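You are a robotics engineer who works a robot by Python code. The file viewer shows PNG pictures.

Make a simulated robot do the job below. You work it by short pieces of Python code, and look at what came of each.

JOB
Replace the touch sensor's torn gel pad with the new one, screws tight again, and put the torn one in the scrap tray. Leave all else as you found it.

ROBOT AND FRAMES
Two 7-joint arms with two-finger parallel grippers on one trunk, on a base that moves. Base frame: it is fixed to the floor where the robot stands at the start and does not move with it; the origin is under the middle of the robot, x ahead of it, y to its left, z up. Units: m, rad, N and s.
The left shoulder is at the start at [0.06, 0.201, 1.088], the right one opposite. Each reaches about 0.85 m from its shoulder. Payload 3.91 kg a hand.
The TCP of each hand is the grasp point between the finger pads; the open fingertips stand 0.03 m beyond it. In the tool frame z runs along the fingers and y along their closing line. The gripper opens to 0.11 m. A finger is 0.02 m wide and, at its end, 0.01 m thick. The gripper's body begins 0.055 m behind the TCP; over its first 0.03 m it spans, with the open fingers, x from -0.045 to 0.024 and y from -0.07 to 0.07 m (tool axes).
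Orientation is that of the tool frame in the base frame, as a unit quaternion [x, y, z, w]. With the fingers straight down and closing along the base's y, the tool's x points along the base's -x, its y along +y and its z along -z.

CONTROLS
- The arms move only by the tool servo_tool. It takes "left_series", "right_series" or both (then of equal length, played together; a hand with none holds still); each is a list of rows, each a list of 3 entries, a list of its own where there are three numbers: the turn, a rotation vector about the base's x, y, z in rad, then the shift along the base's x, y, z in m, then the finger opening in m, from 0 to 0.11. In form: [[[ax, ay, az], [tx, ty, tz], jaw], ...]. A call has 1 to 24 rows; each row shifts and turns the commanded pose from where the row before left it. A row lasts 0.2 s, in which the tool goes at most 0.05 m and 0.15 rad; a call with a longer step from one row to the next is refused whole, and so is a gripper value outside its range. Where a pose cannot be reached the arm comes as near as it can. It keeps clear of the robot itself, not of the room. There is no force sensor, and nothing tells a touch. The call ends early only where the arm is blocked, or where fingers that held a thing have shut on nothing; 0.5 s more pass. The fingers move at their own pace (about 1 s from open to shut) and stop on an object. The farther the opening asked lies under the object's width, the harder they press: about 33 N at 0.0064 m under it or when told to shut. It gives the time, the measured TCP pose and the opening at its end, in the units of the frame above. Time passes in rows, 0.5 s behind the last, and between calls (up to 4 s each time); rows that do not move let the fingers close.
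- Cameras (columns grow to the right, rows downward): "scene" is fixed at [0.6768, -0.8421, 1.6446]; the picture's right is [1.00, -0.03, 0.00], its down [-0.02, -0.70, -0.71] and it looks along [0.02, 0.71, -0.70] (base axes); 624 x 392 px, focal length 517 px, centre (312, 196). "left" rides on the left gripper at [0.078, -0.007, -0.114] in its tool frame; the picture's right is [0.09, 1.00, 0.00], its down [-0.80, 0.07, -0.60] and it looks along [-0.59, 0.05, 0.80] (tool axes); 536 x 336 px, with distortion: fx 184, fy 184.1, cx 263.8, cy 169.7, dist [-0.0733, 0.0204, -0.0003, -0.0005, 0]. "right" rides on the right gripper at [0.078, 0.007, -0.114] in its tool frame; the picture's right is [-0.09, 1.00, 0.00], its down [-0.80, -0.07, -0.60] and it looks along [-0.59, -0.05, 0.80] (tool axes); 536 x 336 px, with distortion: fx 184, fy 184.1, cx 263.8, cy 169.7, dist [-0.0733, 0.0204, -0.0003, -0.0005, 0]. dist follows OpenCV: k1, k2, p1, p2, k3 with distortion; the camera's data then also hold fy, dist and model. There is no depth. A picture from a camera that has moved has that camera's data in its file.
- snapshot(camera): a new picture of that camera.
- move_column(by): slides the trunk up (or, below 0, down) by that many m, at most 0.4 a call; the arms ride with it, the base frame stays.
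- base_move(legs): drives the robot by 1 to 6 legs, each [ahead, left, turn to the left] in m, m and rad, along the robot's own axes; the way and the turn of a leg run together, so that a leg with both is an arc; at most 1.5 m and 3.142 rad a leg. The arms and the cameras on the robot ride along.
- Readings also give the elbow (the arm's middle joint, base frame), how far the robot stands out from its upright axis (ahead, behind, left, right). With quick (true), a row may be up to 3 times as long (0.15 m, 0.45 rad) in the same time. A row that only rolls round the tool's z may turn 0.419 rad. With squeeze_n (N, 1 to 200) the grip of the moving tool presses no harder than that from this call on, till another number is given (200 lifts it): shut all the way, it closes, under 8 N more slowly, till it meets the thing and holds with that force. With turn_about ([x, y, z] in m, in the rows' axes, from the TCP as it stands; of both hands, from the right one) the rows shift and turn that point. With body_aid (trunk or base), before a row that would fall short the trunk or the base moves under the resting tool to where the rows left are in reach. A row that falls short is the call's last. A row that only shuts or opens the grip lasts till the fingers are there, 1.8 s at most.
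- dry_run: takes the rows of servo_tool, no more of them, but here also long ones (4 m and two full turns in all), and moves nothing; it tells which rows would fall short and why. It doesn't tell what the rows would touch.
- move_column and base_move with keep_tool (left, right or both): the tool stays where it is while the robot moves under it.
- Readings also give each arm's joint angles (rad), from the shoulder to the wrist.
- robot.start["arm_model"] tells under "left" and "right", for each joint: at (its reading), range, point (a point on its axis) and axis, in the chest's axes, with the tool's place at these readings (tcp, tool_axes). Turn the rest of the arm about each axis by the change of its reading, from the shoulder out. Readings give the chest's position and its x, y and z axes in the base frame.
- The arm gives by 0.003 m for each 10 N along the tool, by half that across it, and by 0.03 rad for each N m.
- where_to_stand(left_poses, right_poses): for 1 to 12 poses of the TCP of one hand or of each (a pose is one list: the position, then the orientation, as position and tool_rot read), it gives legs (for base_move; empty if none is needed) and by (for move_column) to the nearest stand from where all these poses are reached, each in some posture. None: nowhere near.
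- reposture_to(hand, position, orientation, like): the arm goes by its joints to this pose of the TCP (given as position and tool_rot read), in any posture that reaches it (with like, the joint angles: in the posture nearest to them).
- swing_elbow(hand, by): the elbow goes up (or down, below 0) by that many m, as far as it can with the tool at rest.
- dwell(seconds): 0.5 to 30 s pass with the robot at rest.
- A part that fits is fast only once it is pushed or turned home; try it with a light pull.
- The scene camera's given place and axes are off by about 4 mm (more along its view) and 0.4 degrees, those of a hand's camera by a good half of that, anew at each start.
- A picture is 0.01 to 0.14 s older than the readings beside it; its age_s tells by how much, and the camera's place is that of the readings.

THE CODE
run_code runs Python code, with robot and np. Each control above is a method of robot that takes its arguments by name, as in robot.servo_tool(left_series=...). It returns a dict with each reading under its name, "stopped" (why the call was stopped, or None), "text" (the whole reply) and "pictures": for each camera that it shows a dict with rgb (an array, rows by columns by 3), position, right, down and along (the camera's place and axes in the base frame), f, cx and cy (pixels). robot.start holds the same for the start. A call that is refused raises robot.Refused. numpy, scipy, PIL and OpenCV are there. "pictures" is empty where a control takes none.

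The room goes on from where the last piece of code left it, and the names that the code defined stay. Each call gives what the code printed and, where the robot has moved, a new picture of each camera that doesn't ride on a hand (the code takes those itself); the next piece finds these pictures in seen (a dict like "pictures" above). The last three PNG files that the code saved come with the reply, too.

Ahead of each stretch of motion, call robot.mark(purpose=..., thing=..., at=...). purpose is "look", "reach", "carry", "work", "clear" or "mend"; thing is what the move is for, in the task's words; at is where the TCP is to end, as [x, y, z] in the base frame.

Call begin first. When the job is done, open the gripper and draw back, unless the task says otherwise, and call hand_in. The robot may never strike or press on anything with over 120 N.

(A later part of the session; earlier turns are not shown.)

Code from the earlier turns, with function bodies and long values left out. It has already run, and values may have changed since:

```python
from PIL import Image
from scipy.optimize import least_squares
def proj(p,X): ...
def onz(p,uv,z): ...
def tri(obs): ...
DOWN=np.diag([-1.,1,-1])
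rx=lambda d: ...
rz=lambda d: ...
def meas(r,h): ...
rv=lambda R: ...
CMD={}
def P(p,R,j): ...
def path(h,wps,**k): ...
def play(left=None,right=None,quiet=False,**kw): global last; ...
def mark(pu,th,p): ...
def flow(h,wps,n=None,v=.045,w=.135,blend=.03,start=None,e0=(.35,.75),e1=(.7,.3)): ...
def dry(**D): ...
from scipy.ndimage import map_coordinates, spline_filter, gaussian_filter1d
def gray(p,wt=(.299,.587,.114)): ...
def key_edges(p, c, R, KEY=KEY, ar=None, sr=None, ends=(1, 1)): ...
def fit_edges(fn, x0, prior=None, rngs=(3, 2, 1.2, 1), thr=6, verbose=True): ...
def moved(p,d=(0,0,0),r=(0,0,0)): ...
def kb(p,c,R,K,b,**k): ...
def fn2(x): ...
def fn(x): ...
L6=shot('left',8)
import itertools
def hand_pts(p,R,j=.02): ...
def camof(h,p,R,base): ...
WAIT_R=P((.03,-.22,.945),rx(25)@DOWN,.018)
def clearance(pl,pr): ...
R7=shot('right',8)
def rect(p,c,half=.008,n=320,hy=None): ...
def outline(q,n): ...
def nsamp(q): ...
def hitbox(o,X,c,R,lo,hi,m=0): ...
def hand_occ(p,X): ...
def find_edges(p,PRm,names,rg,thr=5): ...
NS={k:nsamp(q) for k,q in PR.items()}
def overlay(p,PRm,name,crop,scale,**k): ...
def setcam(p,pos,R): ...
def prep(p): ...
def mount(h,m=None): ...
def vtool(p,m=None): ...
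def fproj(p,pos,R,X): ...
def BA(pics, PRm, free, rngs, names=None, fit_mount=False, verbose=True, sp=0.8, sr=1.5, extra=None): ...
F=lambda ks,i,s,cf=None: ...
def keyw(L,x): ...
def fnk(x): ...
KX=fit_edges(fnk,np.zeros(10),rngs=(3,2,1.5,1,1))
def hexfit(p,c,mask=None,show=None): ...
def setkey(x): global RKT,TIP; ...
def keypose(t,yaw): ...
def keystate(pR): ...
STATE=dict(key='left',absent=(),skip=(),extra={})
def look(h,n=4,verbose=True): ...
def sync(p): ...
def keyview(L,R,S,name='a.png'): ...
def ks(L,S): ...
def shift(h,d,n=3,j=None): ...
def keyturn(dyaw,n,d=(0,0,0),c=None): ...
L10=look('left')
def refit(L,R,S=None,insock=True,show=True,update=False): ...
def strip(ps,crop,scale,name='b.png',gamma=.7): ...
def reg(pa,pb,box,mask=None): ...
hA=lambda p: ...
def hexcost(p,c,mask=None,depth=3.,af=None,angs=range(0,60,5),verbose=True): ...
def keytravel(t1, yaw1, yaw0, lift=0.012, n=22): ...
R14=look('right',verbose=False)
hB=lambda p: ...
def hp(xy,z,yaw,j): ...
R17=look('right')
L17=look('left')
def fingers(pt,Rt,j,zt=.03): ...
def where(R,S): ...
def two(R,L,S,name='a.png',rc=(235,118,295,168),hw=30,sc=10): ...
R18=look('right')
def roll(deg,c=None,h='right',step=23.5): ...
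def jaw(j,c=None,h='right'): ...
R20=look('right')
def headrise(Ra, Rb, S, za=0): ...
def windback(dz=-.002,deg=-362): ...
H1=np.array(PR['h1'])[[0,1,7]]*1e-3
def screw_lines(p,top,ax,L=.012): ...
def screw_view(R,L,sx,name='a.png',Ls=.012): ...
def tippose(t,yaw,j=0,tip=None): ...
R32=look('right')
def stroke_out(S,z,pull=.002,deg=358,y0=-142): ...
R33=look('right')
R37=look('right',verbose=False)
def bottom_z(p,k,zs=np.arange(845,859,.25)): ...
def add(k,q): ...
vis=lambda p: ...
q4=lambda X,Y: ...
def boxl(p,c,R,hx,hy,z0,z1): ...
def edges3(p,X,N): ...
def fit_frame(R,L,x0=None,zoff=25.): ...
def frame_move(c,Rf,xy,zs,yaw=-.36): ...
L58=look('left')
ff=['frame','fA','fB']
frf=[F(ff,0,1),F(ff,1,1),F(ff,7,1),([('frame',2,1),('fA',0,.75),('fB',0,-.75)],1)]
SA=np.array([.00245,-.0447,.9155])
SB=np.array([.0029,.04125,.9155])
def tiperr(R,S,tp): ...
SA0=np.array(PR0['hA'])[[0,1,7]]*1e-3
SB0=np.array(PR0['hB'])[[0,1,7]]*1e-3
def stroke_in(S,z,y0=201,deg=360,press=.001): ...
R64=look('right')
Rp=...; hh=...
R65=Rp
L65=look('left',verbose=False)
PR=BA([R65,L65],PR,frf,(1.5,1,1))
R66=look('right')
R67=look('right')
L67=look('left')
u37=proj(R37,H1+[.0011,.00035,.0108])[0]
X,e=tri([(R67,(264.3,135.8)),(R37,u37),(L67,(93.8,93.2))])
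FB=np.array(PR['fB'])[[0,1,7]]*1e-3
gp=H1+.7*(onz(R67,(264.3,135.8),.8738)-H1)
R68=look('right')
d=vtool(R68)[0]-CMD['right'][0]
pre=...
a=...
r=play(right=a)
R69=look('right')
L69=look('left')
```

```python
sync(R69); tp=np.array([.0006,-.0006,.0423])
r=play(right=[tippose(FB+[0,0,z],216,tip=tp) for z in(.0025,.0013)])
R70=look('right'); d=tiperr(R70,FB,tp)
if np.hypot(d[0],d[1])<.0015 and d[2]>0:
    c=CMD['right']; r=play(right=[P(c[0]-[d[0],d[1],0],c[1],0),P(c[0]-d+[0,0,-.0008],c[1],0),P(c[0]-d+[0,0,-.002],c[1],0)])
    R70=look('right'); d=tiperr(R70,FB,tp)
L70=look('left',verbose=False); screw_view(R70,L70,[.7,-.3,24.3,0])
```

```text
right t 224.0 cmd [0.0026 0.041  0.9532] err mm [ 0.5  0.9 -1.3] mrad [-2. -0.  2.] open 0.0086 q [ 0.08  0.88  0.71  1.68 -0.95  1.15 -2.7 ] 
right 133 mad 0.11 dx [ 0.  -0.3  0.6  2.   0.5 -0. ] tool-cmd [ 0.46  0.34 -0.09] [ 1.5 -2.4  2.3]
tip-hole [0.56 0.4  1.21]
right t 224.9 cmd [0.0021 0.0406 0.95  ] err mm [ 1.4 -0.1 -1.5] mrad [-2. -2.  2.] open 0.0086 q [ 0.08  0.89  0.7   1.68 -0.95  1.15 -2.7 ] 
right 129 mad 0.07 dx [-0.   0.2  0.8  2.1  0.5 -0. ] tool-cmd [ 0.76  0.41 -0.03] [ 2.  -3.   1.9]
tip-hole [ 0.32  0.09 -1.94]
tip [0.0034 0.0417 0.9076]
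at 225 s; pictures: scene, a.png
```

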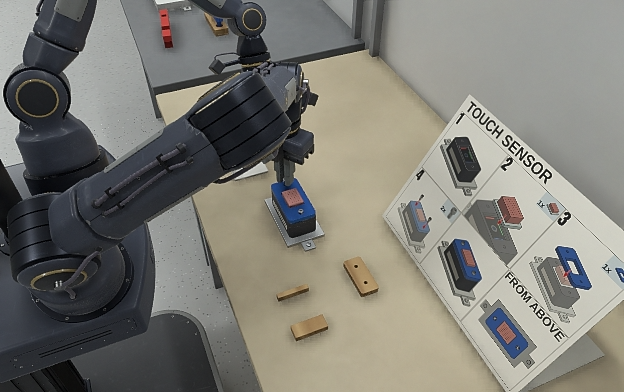

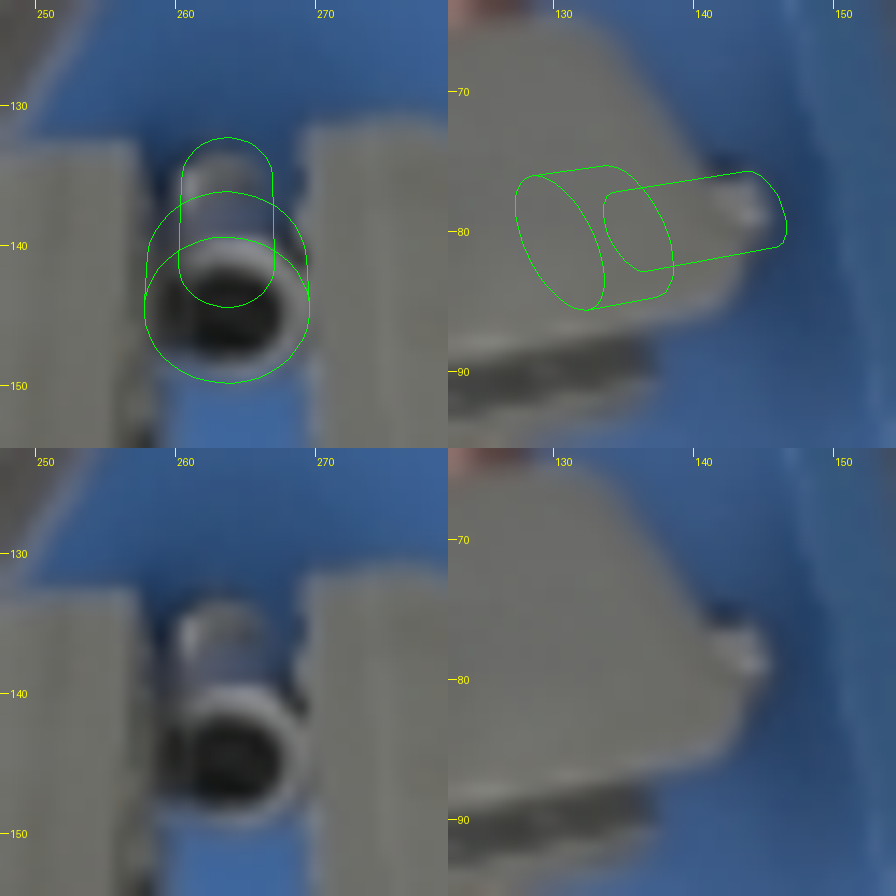

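```python
r=play(right=shift('right',[0,-.0002,-.0072],n=3))
R71=look('right'); d=tiperr(R71,FB,tp); assert d[2]<-.007
mark('work','screw',[SB[0],SB[1],.9405])
r=play(right=roll(-358,step=24.)); r=play(right=windback(0,358))
STATE['extra']={}; STATE['absent']+=('fB',)
R72=look('right');L72=look('left',verbose=False); where(R72,SB); two(R72,L72,SB); print(headrise(R32,R72,SB0,0),headrise(R33,R72,SB0,1.))
```

```text
right t 225.7 cmd [0.0021 0.0404 0.9428] err mm [1.6 0.9 0.3] mrad [-2. -2. -0.] open 0.0088 q [ 0.08  0.9   0.7   1.69 -0.96  1.13 -2.7 ] 
right 135 mad 0.09 dx [-0.6 -0.4  0.5  2.3  0.7  0.1] tool-cmd [0.33 0.77 1.09] [ 1.  -3.4  2.8]
tip-hole [-0.09  0.21 -8.02]
right t 229.2 cmd [0.0021 0.0404 0.9428] err mm [ 2.   1.1 -2.4] mrad [-2.  2. -7.] open 0.0088 q [-0.88  0.91 -0.71  1.68  0.28  0.85  2.65] 
right t 233.4 cmd [0.0021 0.0404 0.9428] err mm [ 0.6  1.6 -1.4] mrad [-1.  4.  4.] open 0.0147 q [ 0.08  0.91  0.7   1.68 -0.97  1.15 -2.7 ] 
right 119 mad 0.13 dx [-0.5  0.   0.3 -0.7 -0.7 -6.9] tool-cmd [ 0.47  1.73 -0.88] [-1.   2.1 -2.9]
tool [0.0026 0.0421 0.9419] S in tool [-0.16  0.91 26.39] yaw -144.2 tilt [0.12 0.06]
(array([ 1.48, -0.43]), np.float64(9.5)) (array([ 1.19, -0.35]), np.float64(16.0))
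at 233 s; pictures: scene, a.png
```

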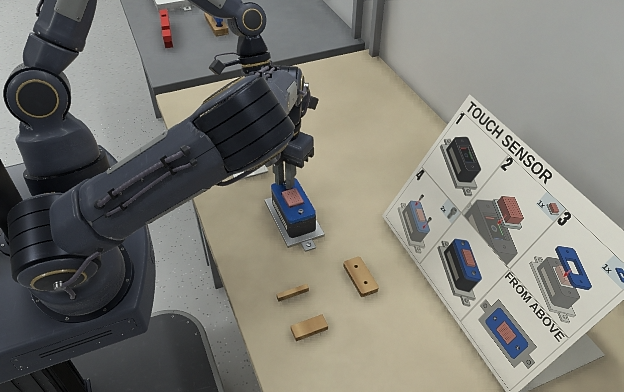

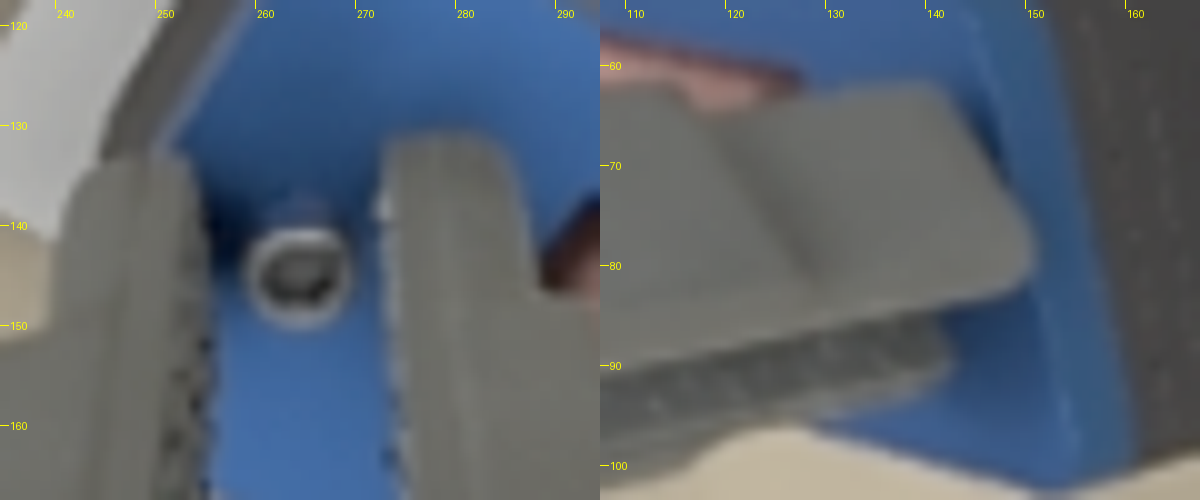

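```python
Rp=R72; hh=2.4
for z in(.9420,.9412):
    sync(Rp); r=play(right=stroke_in(SB,z,y0=216,deg=358,press=0)); r=play(right=windback(0,358 if z>.9415 else 232))
    Rn=look('right'); where(Rn,SB)
    if z>.9415: print(headrise(Rp,Rn,SB0,hh),headrise(R32,Rn,SB0,0),headrise(R33,Rn,SB0,1.))
    Rp=Rn
R73=Rp; L73=look('left',verbose=False); two(R73,L73,SB)
def siderise(La,Lb,S,rad=4.2):
    ua=proj(La,S)[0]; Y,X=np.mgrid[int(ua[1])-6:int(ua[1])+8,int(ua[0])-6:int(ua[0])+8].astype(float); m=np.hypot(X-ua[0],Y-ua[1])<rad; X=X[m];Y=Y[m]
    A=map_coordinates(gray(La),[Y,X],order=3,prefilter=False); out=[]
    for z0 in(-1,0,1,2):
        def f(x):
            d=proj(Lb,S+[x[1]*1e-3,0,x[0]*1e-3])[0]-ua; return map_coordinates(gray(Lb),[Y+d[1],X+d[0]],order=3,prefilter=False)*x[2]+x[3]-A
        s=least_squares(f,[z0,0,1,0]); out.append((s.cost,s.x[:2].round(2)))
    return min(out,key=lambda a:a[0])[1]
print('B vs loosened',siderise(L17,L73,SB0),'A vs loosened',siderise(L17,L67,SA0))
```

```text
right t 238.1 cmd [0.0029 0.0413 0.942 ] err mm [-0.5 -0.6 -1.7] mrad [ 2.  0. -5.] open 0.0087 q [-0.87  0.9  -0.69  1.68  0.26  0.84  2.66] 
right t 242.4 cmd [0.0029 0.0413 0.942 ] err mm [ 0.8  0.2 -0. ] mrad [-2.  2.  9.] open 0.0149 q [ 0.09  0.91  0.71  1.68 -0.98  1.15 -2.7 ] 
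right 123 mad 0.09 dx [-0.1 -0.6  0.3  0.2 -0.4  0. ] tool-cmd [ 0.19 -0.09  0.94] [-2.4 -0.1  7.8]
tool [0.0031 0.0412 0.9429] S in tool [-0.07 -0.24 27.44] yaw -143.6 tilt [-0.    0.14]
(array([2.16, 0.17]), np.float64(15.8)) (array([ 1.29, -0.32]), np.float64(13.8)) (array([ 0.94, -0.27]), np.float64(13.9))
right t 246.9 cmd [0.0029 0.0413 0.9412] err mm [-0.7  0.3 -1.7] mrad [ 2. -2. -9.] open 0.009 q [-0.86  0.9  -0.68  1.69  0.25  0.83  2.66] 
right t 250.0 cmd [0.0029 0.0413 0.9412] err mm [-0.1 -0.6 -1.3] mrad [-2. -1. -1.] open 0.0149 q [-0.19  0.79  0.3   1.69 -0.67  0.96 -0.69] 
right 86 mad 0.13 dx [-0.6  0.1 -0.7  0.3  0.2  1. ] tool-cmd [-0.98 -0.23 -0.73] [-4.5 -1.2  0.8]
tool [0.0019 0.041  0.9405] S in tool [-0.35 -0.95 24.97] yaw 90.0 tilt [-0.07  0.26]
B vs loosened [ 0.72 -0.45] A vs loosened [-0.34 -0.19]
at 250 s; pictures: scene, a.png
```

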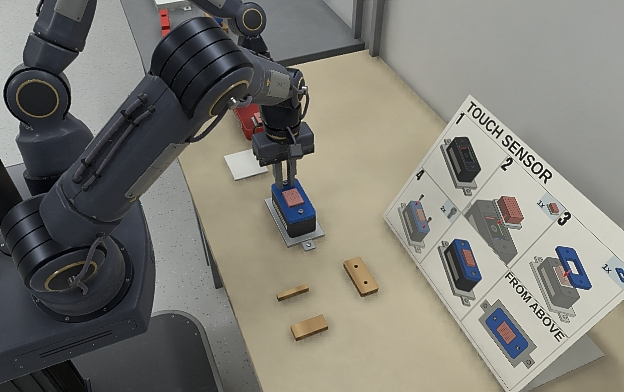

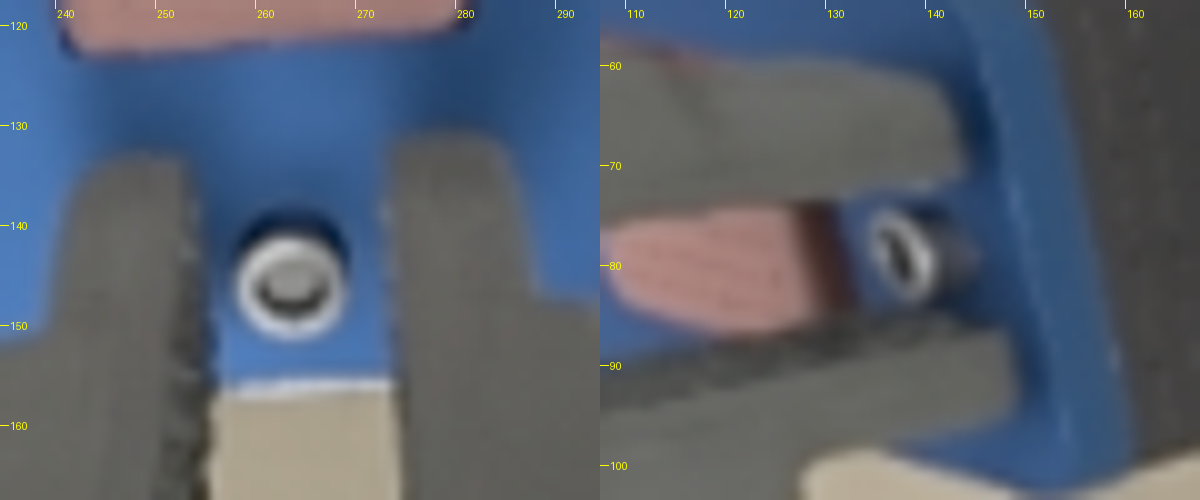

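```python
Image.fromarray(np.hstack([rect(R73,SA,half=.006,n=480),rect(R17,SB0,half=.006,n=480)])).save('a.png')
for p,S in((R73,SA),(R17,SB0)): w=S-p['position']; print(w[:2]/-w[2])
sync(R73)
a=stroke_in(SB,.9408,y0=90,deg=192,press=0); a+=jaw(.015,a[-1])
r=play(right=a)
R74=look('right'); where(R74,SB)
def hexharm(p,S,depth=3.5,rr=np.arange(1.9,3.3,.1)):
    c=S-[0,0,depth*1e-3]; th=np.radians(np.arange(0,360,3)); out=[]
    for du in np.arange(-.6,.61,.15):
      for dv in np.arange(-.6,.61,.15):
        X=np.stack([c[0]+(du+rr[:,None]*np.cos(th))*1e-3,c[1]+(dv+rr[:,None]*np.sin(th))*1e-3,c[2]+0*rr[:,None]*th],-1); u=proj(p,X.reshape(-1,3))
        V=map_coordinates(gray(p),[u[:,1],u[:,0]],order=3,prefilter=False).reshape(len(rr),-1)
        out.append((np.abs((V[:8]*np.exp(1j*th)).mean()),(V[3:11]*np.exp(6j*th)).mean(),du,dv))
    o=min(out,key=lambda a:a[0]); print('corner',(np.degrees(np.angle(o[1]))/6%60).round(1),'amp',abs(o[1]).round(2),np.round(o[2:],2))
hexharm(R73,SA); hexharm(R17,SB0); hexharm(L10,SB0)
```

```text
[ 0.0518 -0.0744]
[-0.2802  0.1419]
right t 253.6 cmd [0.0029 0.0413 0.9408] err mm [ 1.8  1.2 -0.3] mrad [-5.  2. -7.] open 0.015 q [-0.74  0.84 -0.5   1.67  0.05  0.83  2.13] 
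right 78 mad 0.09 dx [ 0.1  0.2  0.3  0.2 -0.3  0.7] tool-cmd [1.41 1.01 1.03] [-3.6  0.8 -6.8]
tool [0.0043 0.0423 0.9418] S in tool [-1.19 -1.16 26.33] yaw -102.4 tilt [0.04 0.21]
corner 37.0 amp 10.74 [-0.3  0.6]
corner 9.2 amp 2.04 [-0.3  0. ]
corner 51.4 amp 0.6 [-0.3  -0.45]
at 254 s; pictures: scene, a.png
```

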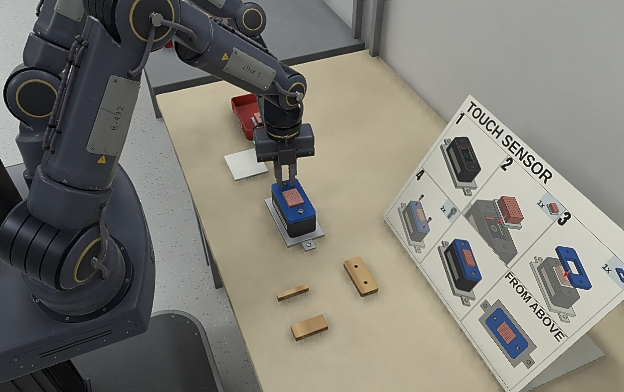

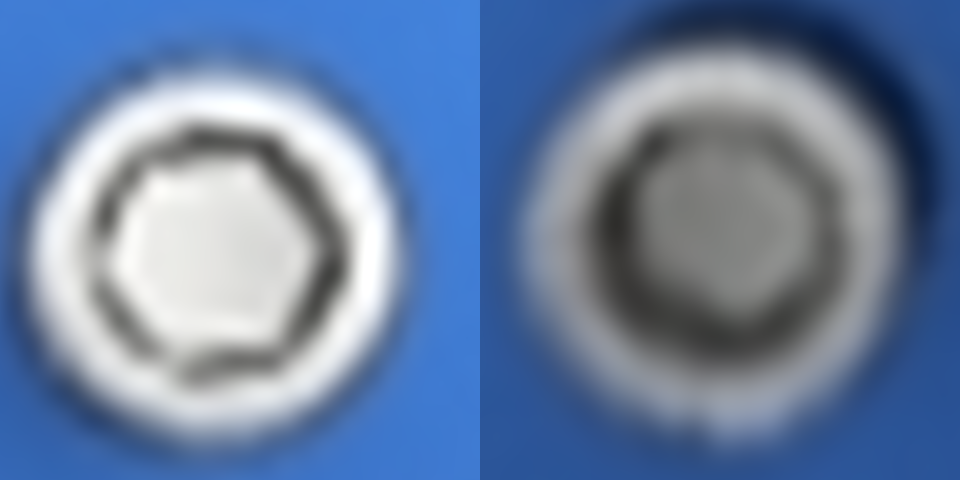

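```python
L74=look('left'); sync(L74); sync(R74)
KX[:6]=[2.3,.6,-2.7,-.9,1.6,.1]; setkey(KX)
pr=flow('right',[hp(SB,.966,-100,.016),P((.018,-.12,.972),rx(10)@rz(-45)@DOWN,.018),WAIT_R],w=.145,blend=.02)
pl=[CMD['left']]*2+flow('left',[P((.012,.10,.99),rx(-8)@rz(50)@DOWN,0),keypose(SA+[0,0,.026],90),keypose(SA+[0,0,.005],97)],w=.145,blend=.02)
n=max(len(pl),len(pr)); pl+=[pl[-1]]*(n-len(pl)); pr+=[pr[-1]]*(n-len(pr))
cl=clearance(pl,pr); print(cl,np.array([keystate(p)[0][1:] for p in pl]).T.round(3)); assert cl[0].min()>.03
mark('carry','hex key',pl[-1][0])
r=play(left=pl,right=pr)
PR['hB'][:2]=list(SB[:2]*1e3); STATE['absent']=tuple(k for k in STATE['absent'] if k!='hB')
L75=look('left'); ks(L75,SA); R75=look('right'); 
PR=BA([R75,L75],PR,frf,(1.5,1,1)); print([np.round(PR[k],2) for k in ff[:1]])
x=refit(L75,R75,SA,insock=False,update=True); keyview(L75,R75,SA)
```

```text
left 166 mad 0.11 dx [ 0.  -0.1  0.3 -0.4 -0.2 -0.5] tool-cmd [-0.21 -1.36 -0.67] [-1.3 -2.5 -0.2]
[[0.037 0.059 0.076 0.08  0.085 0.096 0.113 0.114 0.112 0.116 0.122 0.11  0.104 0.096 0.084 0.075 0.073]
 [0.919 0.919 0.92  0.924 0.93  0.935 0.941 0.947 0.953 0.957 0.959 0.961 0.962 0.963 0.961 0.95  0.943]
 [0.927 0.936 0.937 0.937 0.937 0.937 0.937 0.937 0.933 0.927 0.921 0.916 0.911 0.907 0.906 0.906 0.906]] [[ 0.202  0.202  0.195  0.179  0.159  0.139  0.119  0.099  0.079  0.059  0.037  0.016 -0.004 -0.024 -0.041 -0.045 -0.045]
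 [ 0.907  0.907  0.909  0.913  0.918  0.924  0.929  0.934  0.938  0.941  0.942  0.942  0.942  0.942  0.939  0.927  0.92 ]]
left t 258.2 cmd [-0.0022 -0.0092  0.9738] err mm [ 1.2 -0.1  0.1] mrad [-3.  0. -3.] open 0.0038 q [-1.01  1.03 -0.57  1.38  0.2   1.05  2.2 ] 
right t 258.2 cmd [ 0.03  -0.22   0.945] err mm [-1.1 -0.7 -1.1] mrad [ 0. -2.  4.] open 0.018 q [ 0.42  0.61  0.07  1.54  0.05  1.02 -0.39] 
left 46 mad 0.31 dx [ 1.7 -0.   0.2 -0.1 -1.2  1.2] tool-cmd [ 3.33  0.11 -0.07] [-2.5 -1.8 -1.7]
tip-S [ 3.37 -0.03  5.03] yaw 96.9 tilt [-0.1   0.15]
right 234 mad 0.11 dx [ 1.   0.2  0.1  0.1 -1.   1.2] tool-cmd [-0.18 -0.76 -0.9 ] [ 0.9 -3.2  5.2]
right 229 mad 0.09 dx [ 1.   0.2 -0.   0.2 -0.8 -0.2] tool-cmd [-0.1  -0.79 -1.02] [ 1.  -3.   3.7]
left 46 mad 0.27 dx [ 1.8 -0.   0.2 -0.1 -0.8  1.3] tool-cmd [ 3.46  0.11 -0.06] [-2.5 -1.3 -1.6]
[array([  2.74,  -1.5 ,  -1.09,  28.99,  56.  ,   8.38, 900.7 , 909.69])]
key in hand [ 5.42 -0.77 -5.65  0.31 -0.94 -1.45] change [ 3.12 -1.37 -2.95  1.21 -2.54 -1.55] tip-S [ 5.18 -3.04  7.93] yaw 98.5
at 258 s; pictures: scene, b.png, a.png
```

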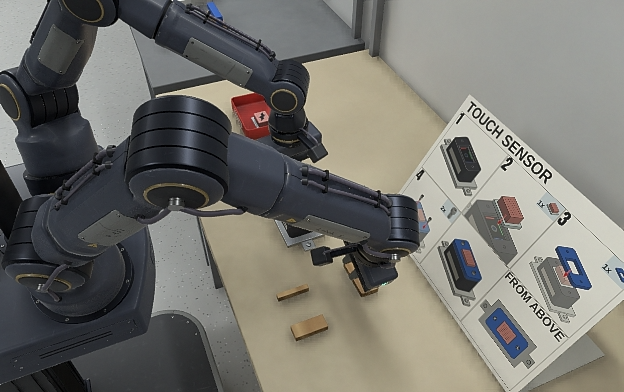

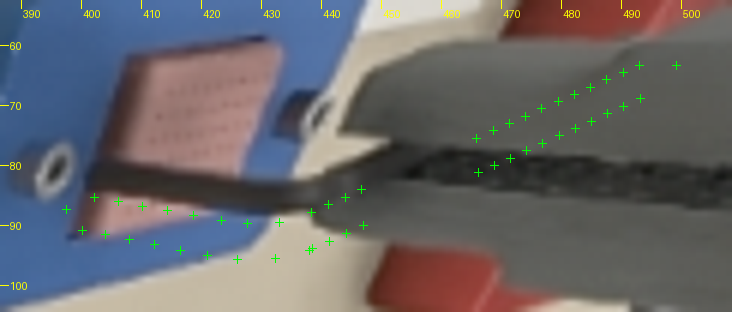

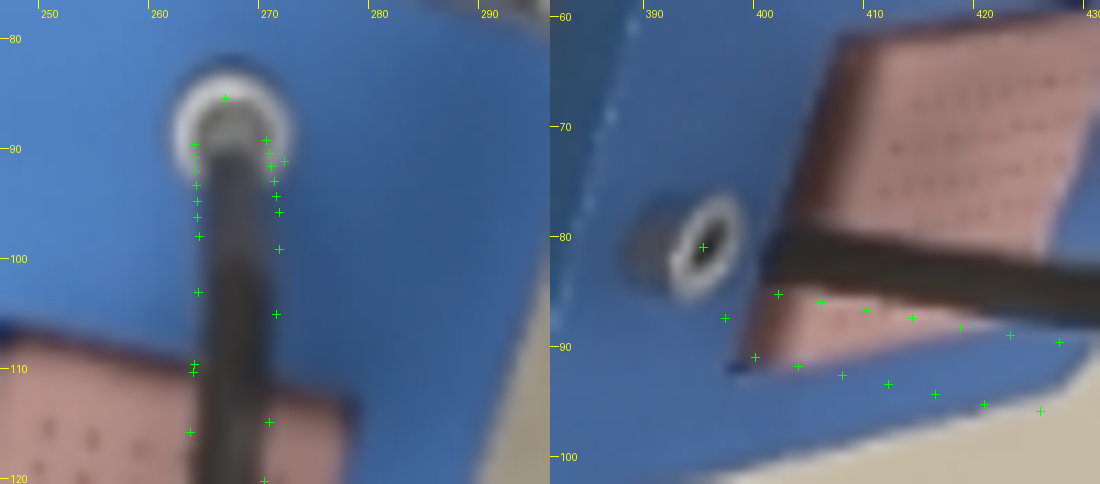

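```python
KX[:6]=[2.3,.6,-2.7,-.9,1.6,.1]; setkey(KX)
def relook(p,verbose=True):
    best=None
    for du,dv in itertools.product((-2.5,0,2.5),repeat=2):
        p['dx']=np.array([du,dv,0,0,0,0.]); BA([p],PR,[],(2,1.2,1),verbose=False,sp=1.2,sr=2.5)
        sc_=sum((w*np.exp(-(((proj(p,outline(PR[k],NS[k])[0][ix])-q)*n).sum(1)/.4)**2)).sum() for k,ix,q,n,w in p['E'] if len(ix))
        if best is None or sc_>best[0]: best=(sc_,p['dx'].copy())
    p['dx']=best[1]; BA([p],PR,[],(1,),verbose=verbose,sp=1.2,sr=2.5); return p
relook(L75); ks(L75,SA); overlay(L75,vis(L75),'c.png',(150,0,400,200),4)
x=refit(L75,R75,SA,insock=False); keyview(L75,R75,SA)
```

```text
left 133 mad 0.1 dx [-2.8  0.4  0.4  0.3  1.6  1.8] tool-cmd [-1.14  0.51  0.16] [-2.1  1.  -1. ]
tip-S [-1.23  0.39  5.23] yaw 96.94 tilt [0.06 0.12]
key in hand [ 1.12 -0.32 -1.86  0.4  -0.92 -0.19] change [-1.18 -0.92  0.84  1.3  -2.52 -0.29] tip-S [-0.45  1.7   4.44] yaw 97.3
at 258 s; pictures: c.png, b.png, a.png
```

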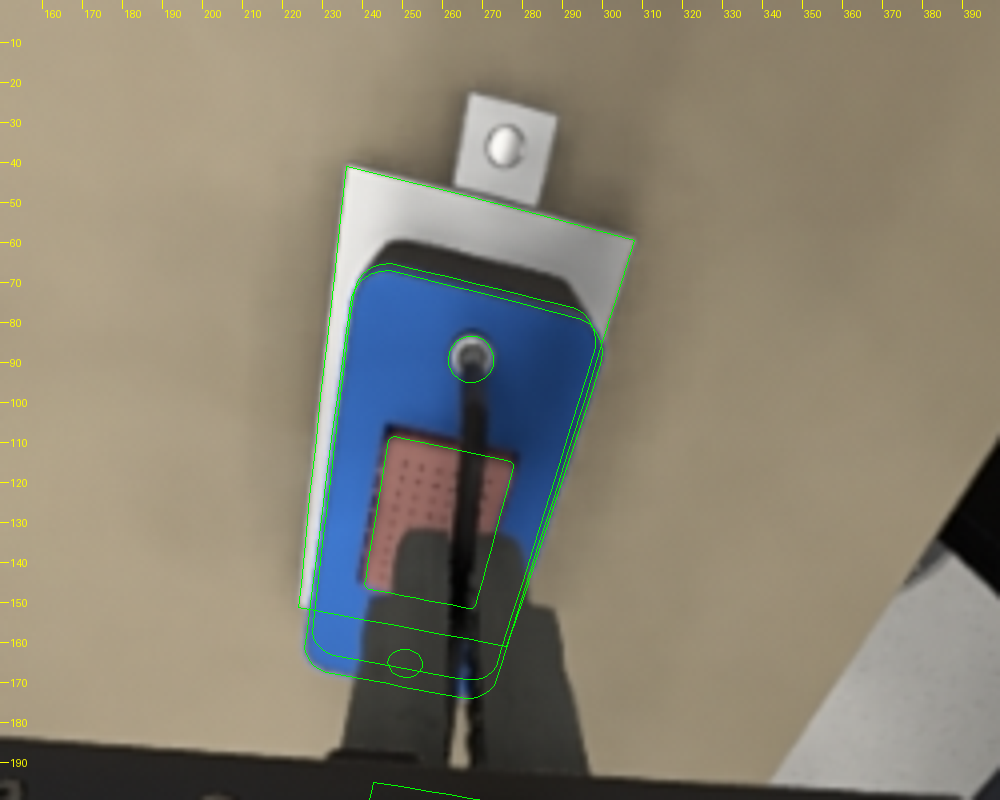

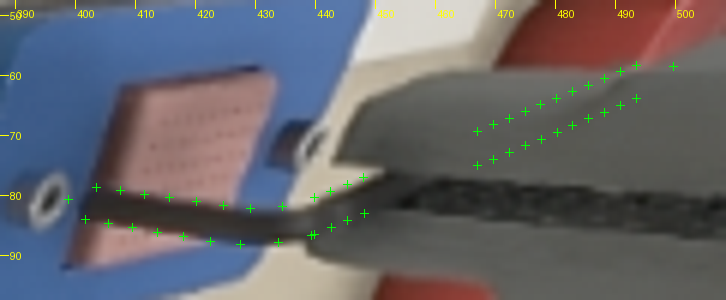

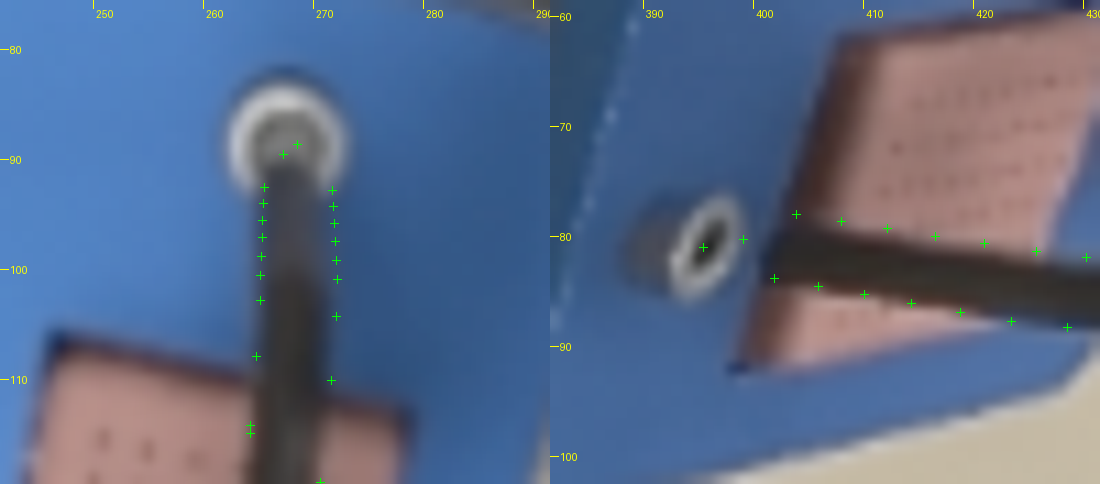

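```python
PR['frame'][:3]=[2.5,-1.5,-.5]
PR=BA([R75,L75],PR,frf,(1.5,1,1),sp=1.2,sr=2.5); print(np.round(PR['frame'],2))
Xs,e=tri([(L75,(267.6,88.4)),(R75,(395.7,81.0))]); print((Xs-SA)*1e3,e)
Xt,e=tri([(L75,(267.7,93.8)),(R75,(401.8,81.7))]); print((Xt-Xs)*1e3,e)
pt,Rt=vtool(L75); print((Xt-pt)@Rt)
strip([L6,L17,L74,L75],(255,80,280,135),9)
for p in(L17,L74): print(reg(L6,p,(260,87,276,97)),reg(L6,p,(260,105,276,125)))
```

```text
right 229 mad 0.09 dx [ 1.   0.2 -0.1  0.5 -1.5 -0.4] tool-cmd [-0.15 -0.77 -1.1 ] [ 1.2 -3.7  3.6]
left 133 mad 0.09 dx [-2.8  0.4  0.4  0.3  1.5  1.5] tool-cmd [-1.16  0.54  0.18] [-2.1  0.9 -1.4]
[  2.76  -1.59  -1.19  28.99  56.     8.38 900.7  909.69]
[-0.1773 -1.119   0.8777] [array([0.15, 0.09]), array([-0.08,  0.14])]
[-0.25    2.9232  5.2766] [array([-0.4 , -0.25]), array([ 0.23, -0.38])]
[ 0.036  -0.0004  0.0514]
[ 0.3  -1.86] [ 0.01 -0.53]
[ 0.65 -2.13] [ 0.02 -0.64]
at 258 s; pictures: b.png
```

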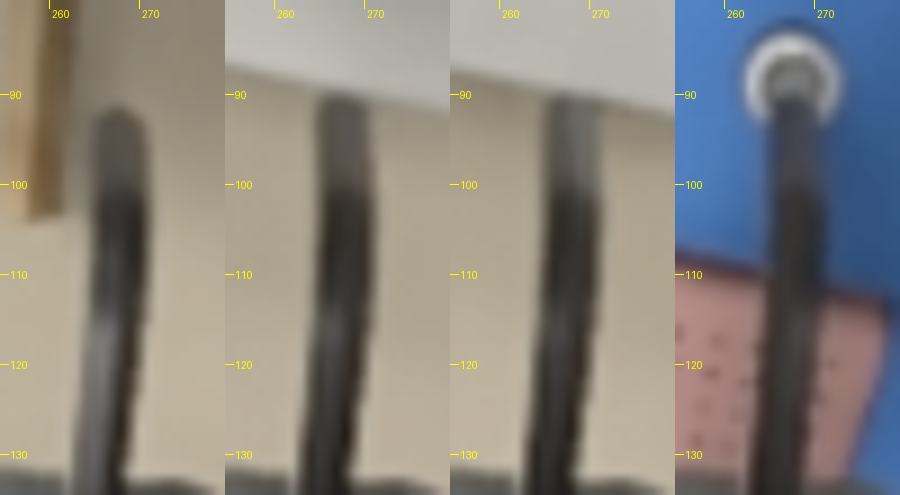

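```python
KX[:6]=[1.7,.4,-3.1,-.7,1.3,.2]; setkey(KX)
sync(L75); t,_,_=keystate(CMD['left'])
mark('work','screw',keypose(SA-[0,0,.003],-90)[0])
r=play(left=path('left',[keypose(t+[.00025,-.0024,-.0038],96)],n=2))
def lookL(n=4): 
    p=look('left',n,verbose=False); return relook(p)
L76=lookL(); ks(L76,SA); R76=look('right',verbose=False); keyview(L76,R76,SA)
```

```text
left t 258.9 cmd [-0.0025 -0.0108  0.9701] err mm [ 1.9 -0.9 -0.6] mrad [1. 4. 1.] open 0.0038 q [-1.    1.04 -0.56  1.37  0.2   1.05  2.19] 
left 131 mad 0.1 dx [-0.9  0.6  0.2  0.3  0.9  2.1] tool-cmd [ 0.67 -0.29 -0.37] [-1.4  4.   0.8]
tip-S [-0.4  -1.73  1.53] yaw 96.05 tilt [0.23 0.08]
at 259 s; pictures: scene, a.png
```

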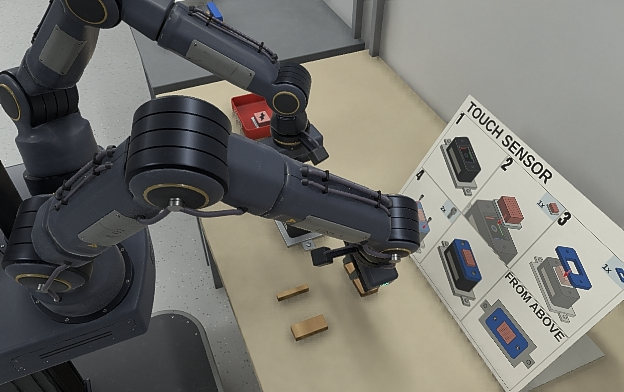

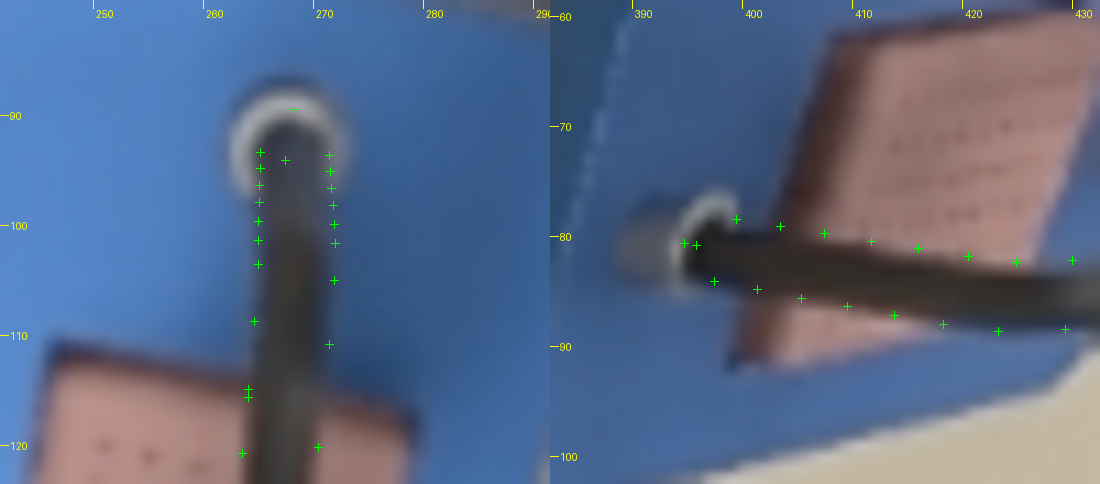

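```python
r=play(left=keyturn(-3,3,(-.0001,.0002,-.0042)))
L77=lookL(); ks(L77,SA); R77=look('right',verbose=False); keyview(L77,R77,SA)
```

```text
left t 259.7 cmd [-0.0008 -0.0104  0.9659] err mm [-1.1  0.7  0.7] mrad [-0.  3. -4.] open 0.0038 q [-0.99  1.04 -0.55  1.37  0.19  1.04  2.14] 
left 128 mad 0.09 dx [ 0.6 -0.4  0.6 -0.3 -0.5  2. ] tool-cmd [0.41 0.51 0.82] [-1.1  1.  -1.7]
tip-S [-0.68 -0.73 -1.47] yaw 92.9 tilt [0.06 0.06]
at 260 s; pictures: scene, a.png
```

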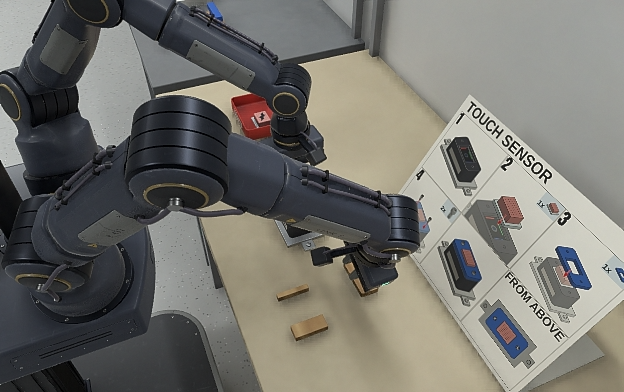

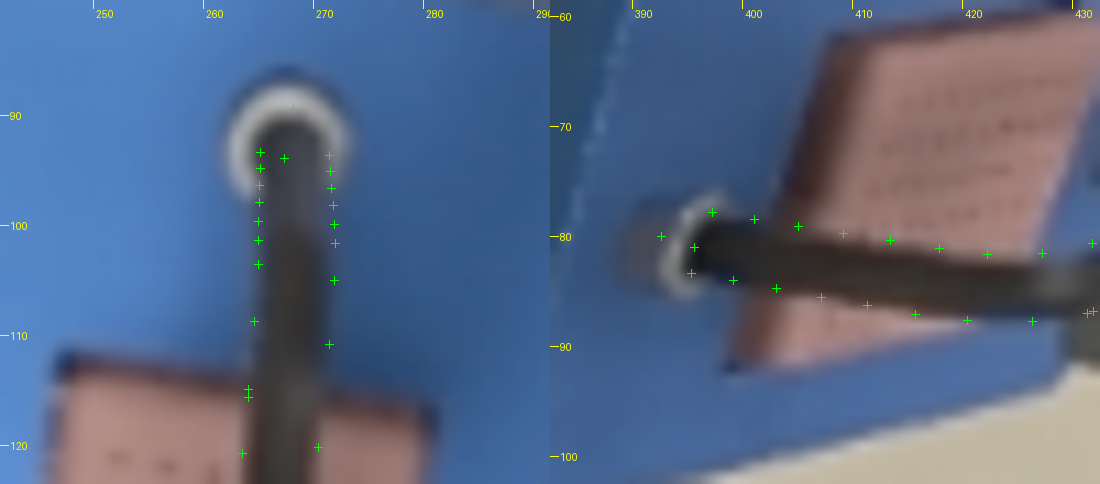

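```python
a=keyturn(-1,1,(0,-.0005,-.0017)); a+=keyturn(-48,6,c=a[-1])
r=play(left=a)
def tstate(S,show=False):
    L=lookL(2); ks(L,S); R=look('right',2,verbose=False); refit(L,R,S,show=show); keyview(L,R,S); return L,R
L78,R78=tstate(SA)
hA2=lambda p:reg(R75,p,(386,74,397,87),lambda X,Y:X<394.2-(Y-81)*.45)-reg(R75,p,(320,66,345,92))
print(hA2(R77),hA2(R78), siderise(R7,R75,SA0),siderise(R14,R75,SA0))
```

```text
left t 261.6 cmd [ 0.0268 -0.0214  0.9642] err mm [0.8 1.4 0.5] mrad [-5.  5. -3.] open 0.0038 q [-0.83  1.05 -0.34  1.25 -0.    1.06  1.39] 
left 233 mad 0.08 dx [-0.4  0.6 -0.2  0.7  4.5  0.7] tool-cmd [ 1.3   1.88 -0.09] [-5.2  9.  -3.9]
tip-S [-0.26  0.04 -3.75] yaw 43.78 tilt [0.52 0.3 ]
key in hand [ 1.76  0.01 -4.3  -0.29  2.72 -0.22] change [ 0.06 -0.39 -1.2   0.41  1.42 -0.42] tip-S [-0.05 -0.29 -2.55] yaw 44.2
[ 0.02 -0.31] [ 0.04 -0.3 ] [ 0.41 -0.19] [-0.22  0.82]
at 262 s; pictures: scene, a.png
```

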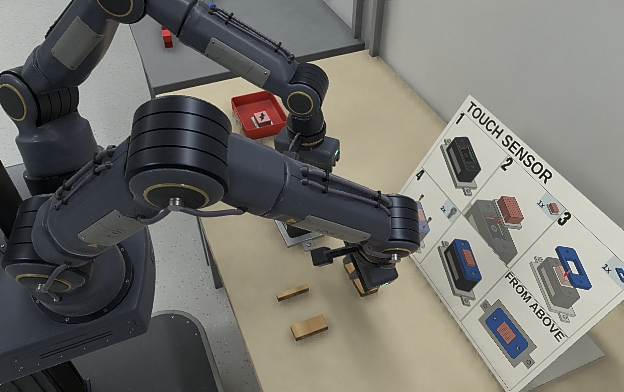

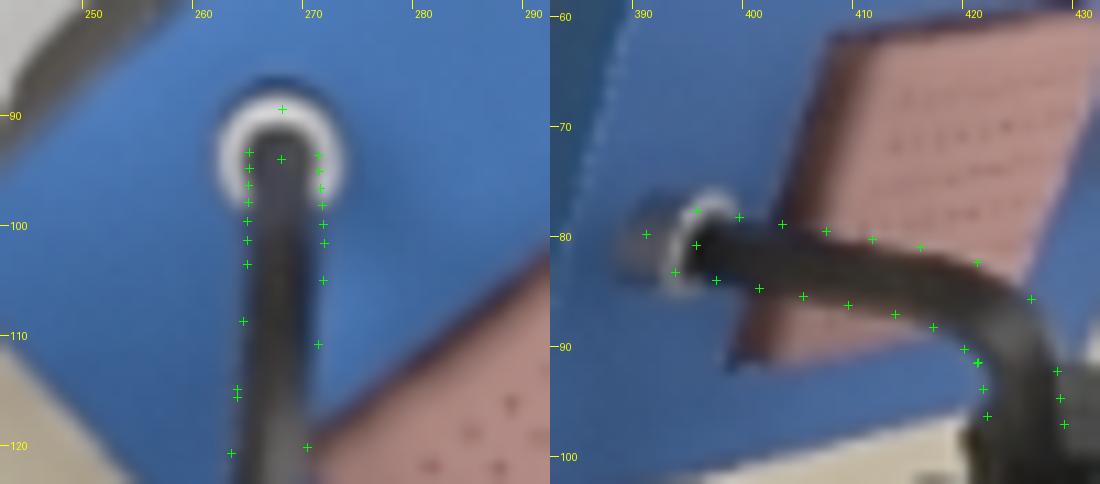

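```python
def lag(r):
    a,Ra=meas(r,'left'); c=CMD['left']; return rv(Ra@c[1].T)[2]*1e3,((a-c[0])@c[1])[1]*1e3,r['left_opening']
def tighten(S,steps,deg=-12,thr=14):
    for i in range(steps):
        r=play(left=keyturn(deg,2 if abs(deg)>8 else 1),quiet=True); L=look('left',1,verbose=False)
        pt,Rt=vtool(L); lv=rv(Rt@CMD['left'][1].T)[2]*1e3; t,yw,_=keystate((pt,Rt)); g=lag(r)
        kx=reg(L78,L,(260,108,276,128))[0]; hx=reg(L78,L,(260,86,276,95))
        print('yaw %.1f lag rd %.0f vis %.0f ylag %.1f open %.4f'%(yw,g[0],lv,g[1],g[2]),'tip',((t-S)*1e3).round(1),'key px',kx,'head px',hx)
        if (g[0]+lv)/2>thr or g[2]>.0044 or abs(kx)>.8: return True
    return False
print(tighten(SA,6)); L79,R79=tstate(SA); print(hA2(R79))
```

```text
yaw 31.7 lag rd -1 vis -5 ylag 1.2 open 0.0038 tip [-0.  -0.1 -3.6] key px 0.08 head px [ 0.23 -0.06]
yaw 19.9 lag rd -2 vis -1 ylag 0.3 open 0.0038 tip [-0.2 -0.2 -3.7] key px 0.46 head px [ 0.44 -0.06]
yaw 8.2 lag rd -1 vis 4 ylag 1.6 open 0.0038 tip [-0.3 -0.1 -3.6] key px 0.64 head px [ 0.44 -0.11]
yaw -3.6 lag rd -2 vis 7 ylag 1.7 open 0.0038 tip [-0.2 -0.2 -3.5] key px 0.43 head px [ 0.56 -0.2 ]
yaw -16.2 lag rd -5 vis -3 ylag 1.2 open 0.0038 tip [-0.1 -0.2 -3.6] key px 0.57 head px [ 0.56 -0.18]
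yaw -28.1 lag rd -2 vis -1 ylag 1.2 open 0.0038 tip [-0.2 -0.5 -3.7] key px 0.72 head px [ 0.81 -0.13]
False
left 361 mad 0.12 dx [ 0.3 -0.   0.1  1.   1.5  2.6] tool-cmd [0.76 0.77 0.25] [ 8.   0.1 -0.7]
tip-S [-0.21 -0.46 -3.65] yaw -28.04 tilt [ 0.   -0.46]
key in hand [ 1.45  0.69 -3.85 -1.32  2.37  0.38] change [-0.25  0.29 -0.75 -0.62  1.07  0.18] tip-S [ 0.14 -0.31 -2.89] yaw -28.2
[ 0.01 -0.1 ]
at 266 s; pictures: scene, a.png
```

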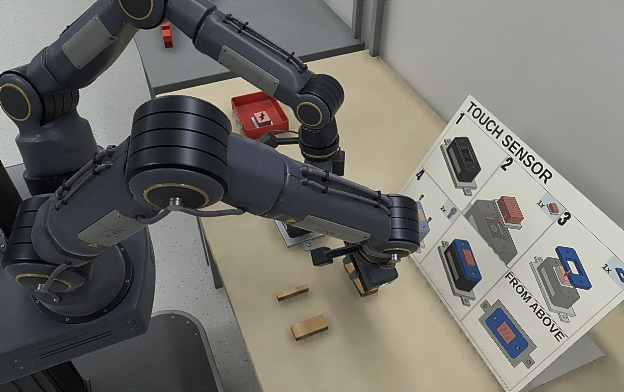

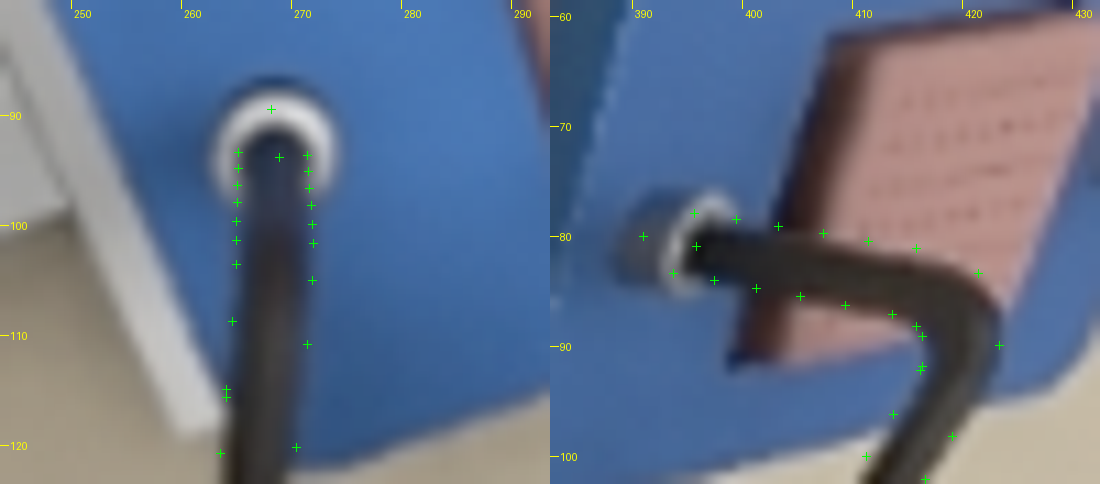

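```python
def tighten(S,steps,deg=-12,thr=12):
    for i in range(steps):
        r=play(left=keyturn(deg,2 if abs(deg)>8 else 1),quiet=True); L=look('left',2,verbose=False)
        pt,Rt=vtool(L); lv=rv(Rt@CMD['left'][1].T)[2]*1e3; t,yw,_=keystate((pt,Rt)); g=lag(r)
        kx=reg(L79,L,(260,108,276,128))[0]; hx=reg(L79,L,(260,86,276,95)); TL.append((yw,L))
        print('yaw %.1f lag rd %.0f vis %.0f ylag %.1f open %.4f'%(yw,g[0],lv,g[1],g[2]),'tip',((t-S)*1e3).round(1),'key px',kx,'head px',hx)
        if (g[0]+lv)/2>thr or g[2]>.0042: return True
    return False
TL=[]
print(tighten(SA,7)); L80,R80=tstate(SA); print(hA2(R80))
```

```text
yaw -40.0 lag rd -2 vis 1 ylag 2.2 open 0.0038 tip [-0.1 -0.7 -4. ] key px 0.73 head px [ 0.36 -0.01]
yaw -52.1 lag rd -3 vis -1 ylag 1.5 open 0.0038 tip [-0.8 -1.  -4.2] key px 0.83 head px [ 0.6 -0.1]
yaw -63.9 lag rd 2 vis 2 ylag 1.1 open 0.0038 tip [-0.5 -0.9 -4.4] key px 0.46 head px [ 0.33 -0.18]
yaw -76.0 lag rd -2 vis 0 ylag 2.0 open 0.0038 tip [-0.5 -0.8 -4.7] key px -0.36 head px [ 0.01 -0.2 ]
yaw -87.7 lag rd 2 vis 5 ylag 1.6 open 0.0038 tip [-0.4 -0.6 -4. ] key px 0.68 head px [-0.19 -0.27]
yaw -99.9 lag rd 1 vis 2 ylag -0.3 open 0.0038 tip [-0.4 -0.2 -3.3] key px 0.69 head px [-0.2  -0.31]
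yaw -111.8 lag rd -0 vis 4 ylag 0.8 open 0.0038 tip [-0.4 -0.2 -3.7] key px -0.8 head px [-0.17 -0.25]
False
left 152 mad 0.12 dx [-0.9 -0.8  1.   1.1 -5.   7.1] tool-cmd [0.84 1.29 0.25] [ 0.8 -1.1  7.4]
tip-S [-0.33 -0.24 -3.73] yaw -111.58 tilt [-0.06 -0.04]
key in hand [ 1.43  0.68 -4.18 -1.58  2.51  0.29] change [-0.27  0.28 -1.08 -0.88  1.21  0.09] tip-S [-0.15 -0.58 -2.65] yaw -111.7
[-2.54  1.53]
at 272 s; pictures: scene, a.png
```

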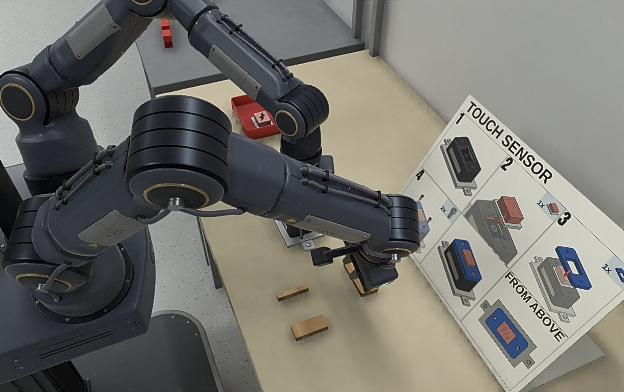

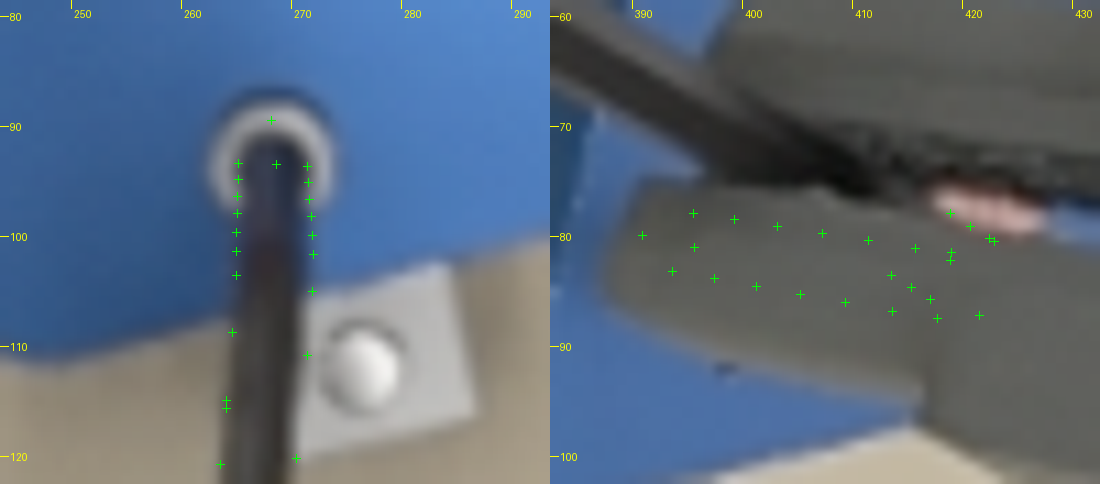

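```python
print(tighten(SA,4,deg=-10,thr=10)); L81,R81=tstate(SA); print(hA2(R81))
```

```text
yaw -121.6 lag rd 6 vis 8 ylag 1.0 open 0.0038 tip [-0.2 -0.4 -3.7] key px -0.83 head px [-0.34 -0.33]
yaw -131.4 lag rd 4 vis 10 ylag -1.0 open 0.0040 tip [-0.3 -0.2 -3.5] key px -0.84 head px [-0.34 -0.31]
yaw -141.2 lag rd 8 vis 15 ylag 0.3 open 0.0040 tip [-0.2 -0.6 -3.6] key px -0.86 head px [-0.64 -0.32]
True
left 199 mad 0.13 dx [-1.7 -0.6  0.3  0.  -5.3  9.3] tool-cmd [0.92 0.57 0.11] [ 1.6 -4.  16.7]
tip-S [-0.23 -0.55 -3.77] yaw -141.04 tilt [-0.23 -0.1 ]
key in hand [ 2.06  0.18 -3.61 -1.12  2.96 -0.07] change [ 0.36 -0.22 -0.51 -0.42  1.66 -0.27] tip-S [-0.08 -0.16 -3.26] yaw -140.8
[-0.35 -0.23]
at 274 s; pictures: scene, a.png
```

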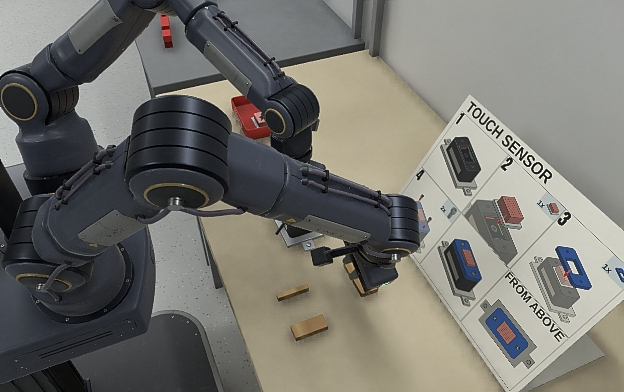

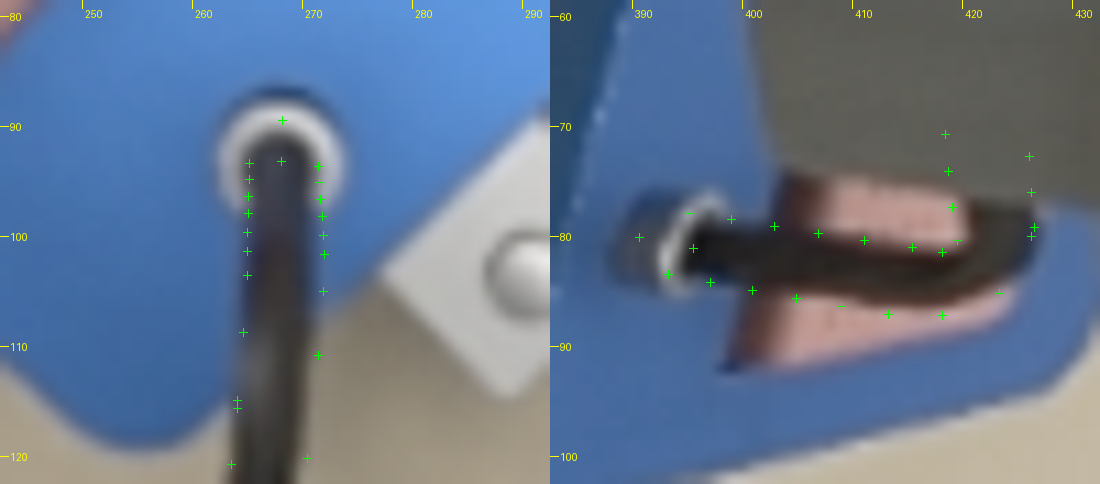

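```python
print(tighten(SA,2,deg=-7,thr=17)); L82,R82=tstate(SA); print(hA2(R82))
```

```text
yaw -147.9 lag rd 12 vis 20 ylag -1.4 open 0.0040 tip [-0.1 -0.7 -3.4] key px -1.1 head px [-0.71 -0.31]
yaw -154.7 lag rd 17 vis 24 ylag -1.4 open 0.0040 tip [ 0.1 -1.  -3.5] key px -1.25 head px [-1.01 -0.36]
True
left 262 mad 0.13 dx [-0.7 -1.5  0.   2.  -2.7  8.4] tool-cmd [1.46 0.08 0.52] [-3.4  0.5 24.5]
tip-S [ 0.08 -0.98 -3.58] yaw -154.6 tilt [0.03 0.2 ]
key in hand [ 1.73 -0.11 -3.86 -1.01  3.15 -0.41] change [ 0.03 -0.51 -0.76 -0.31  1.85 -0.61] tip-S [-0.09 -0.51 -2.81] yaw -154.0
[-0.37  0.03]
at 275 s; pictures: scene, a.png
```

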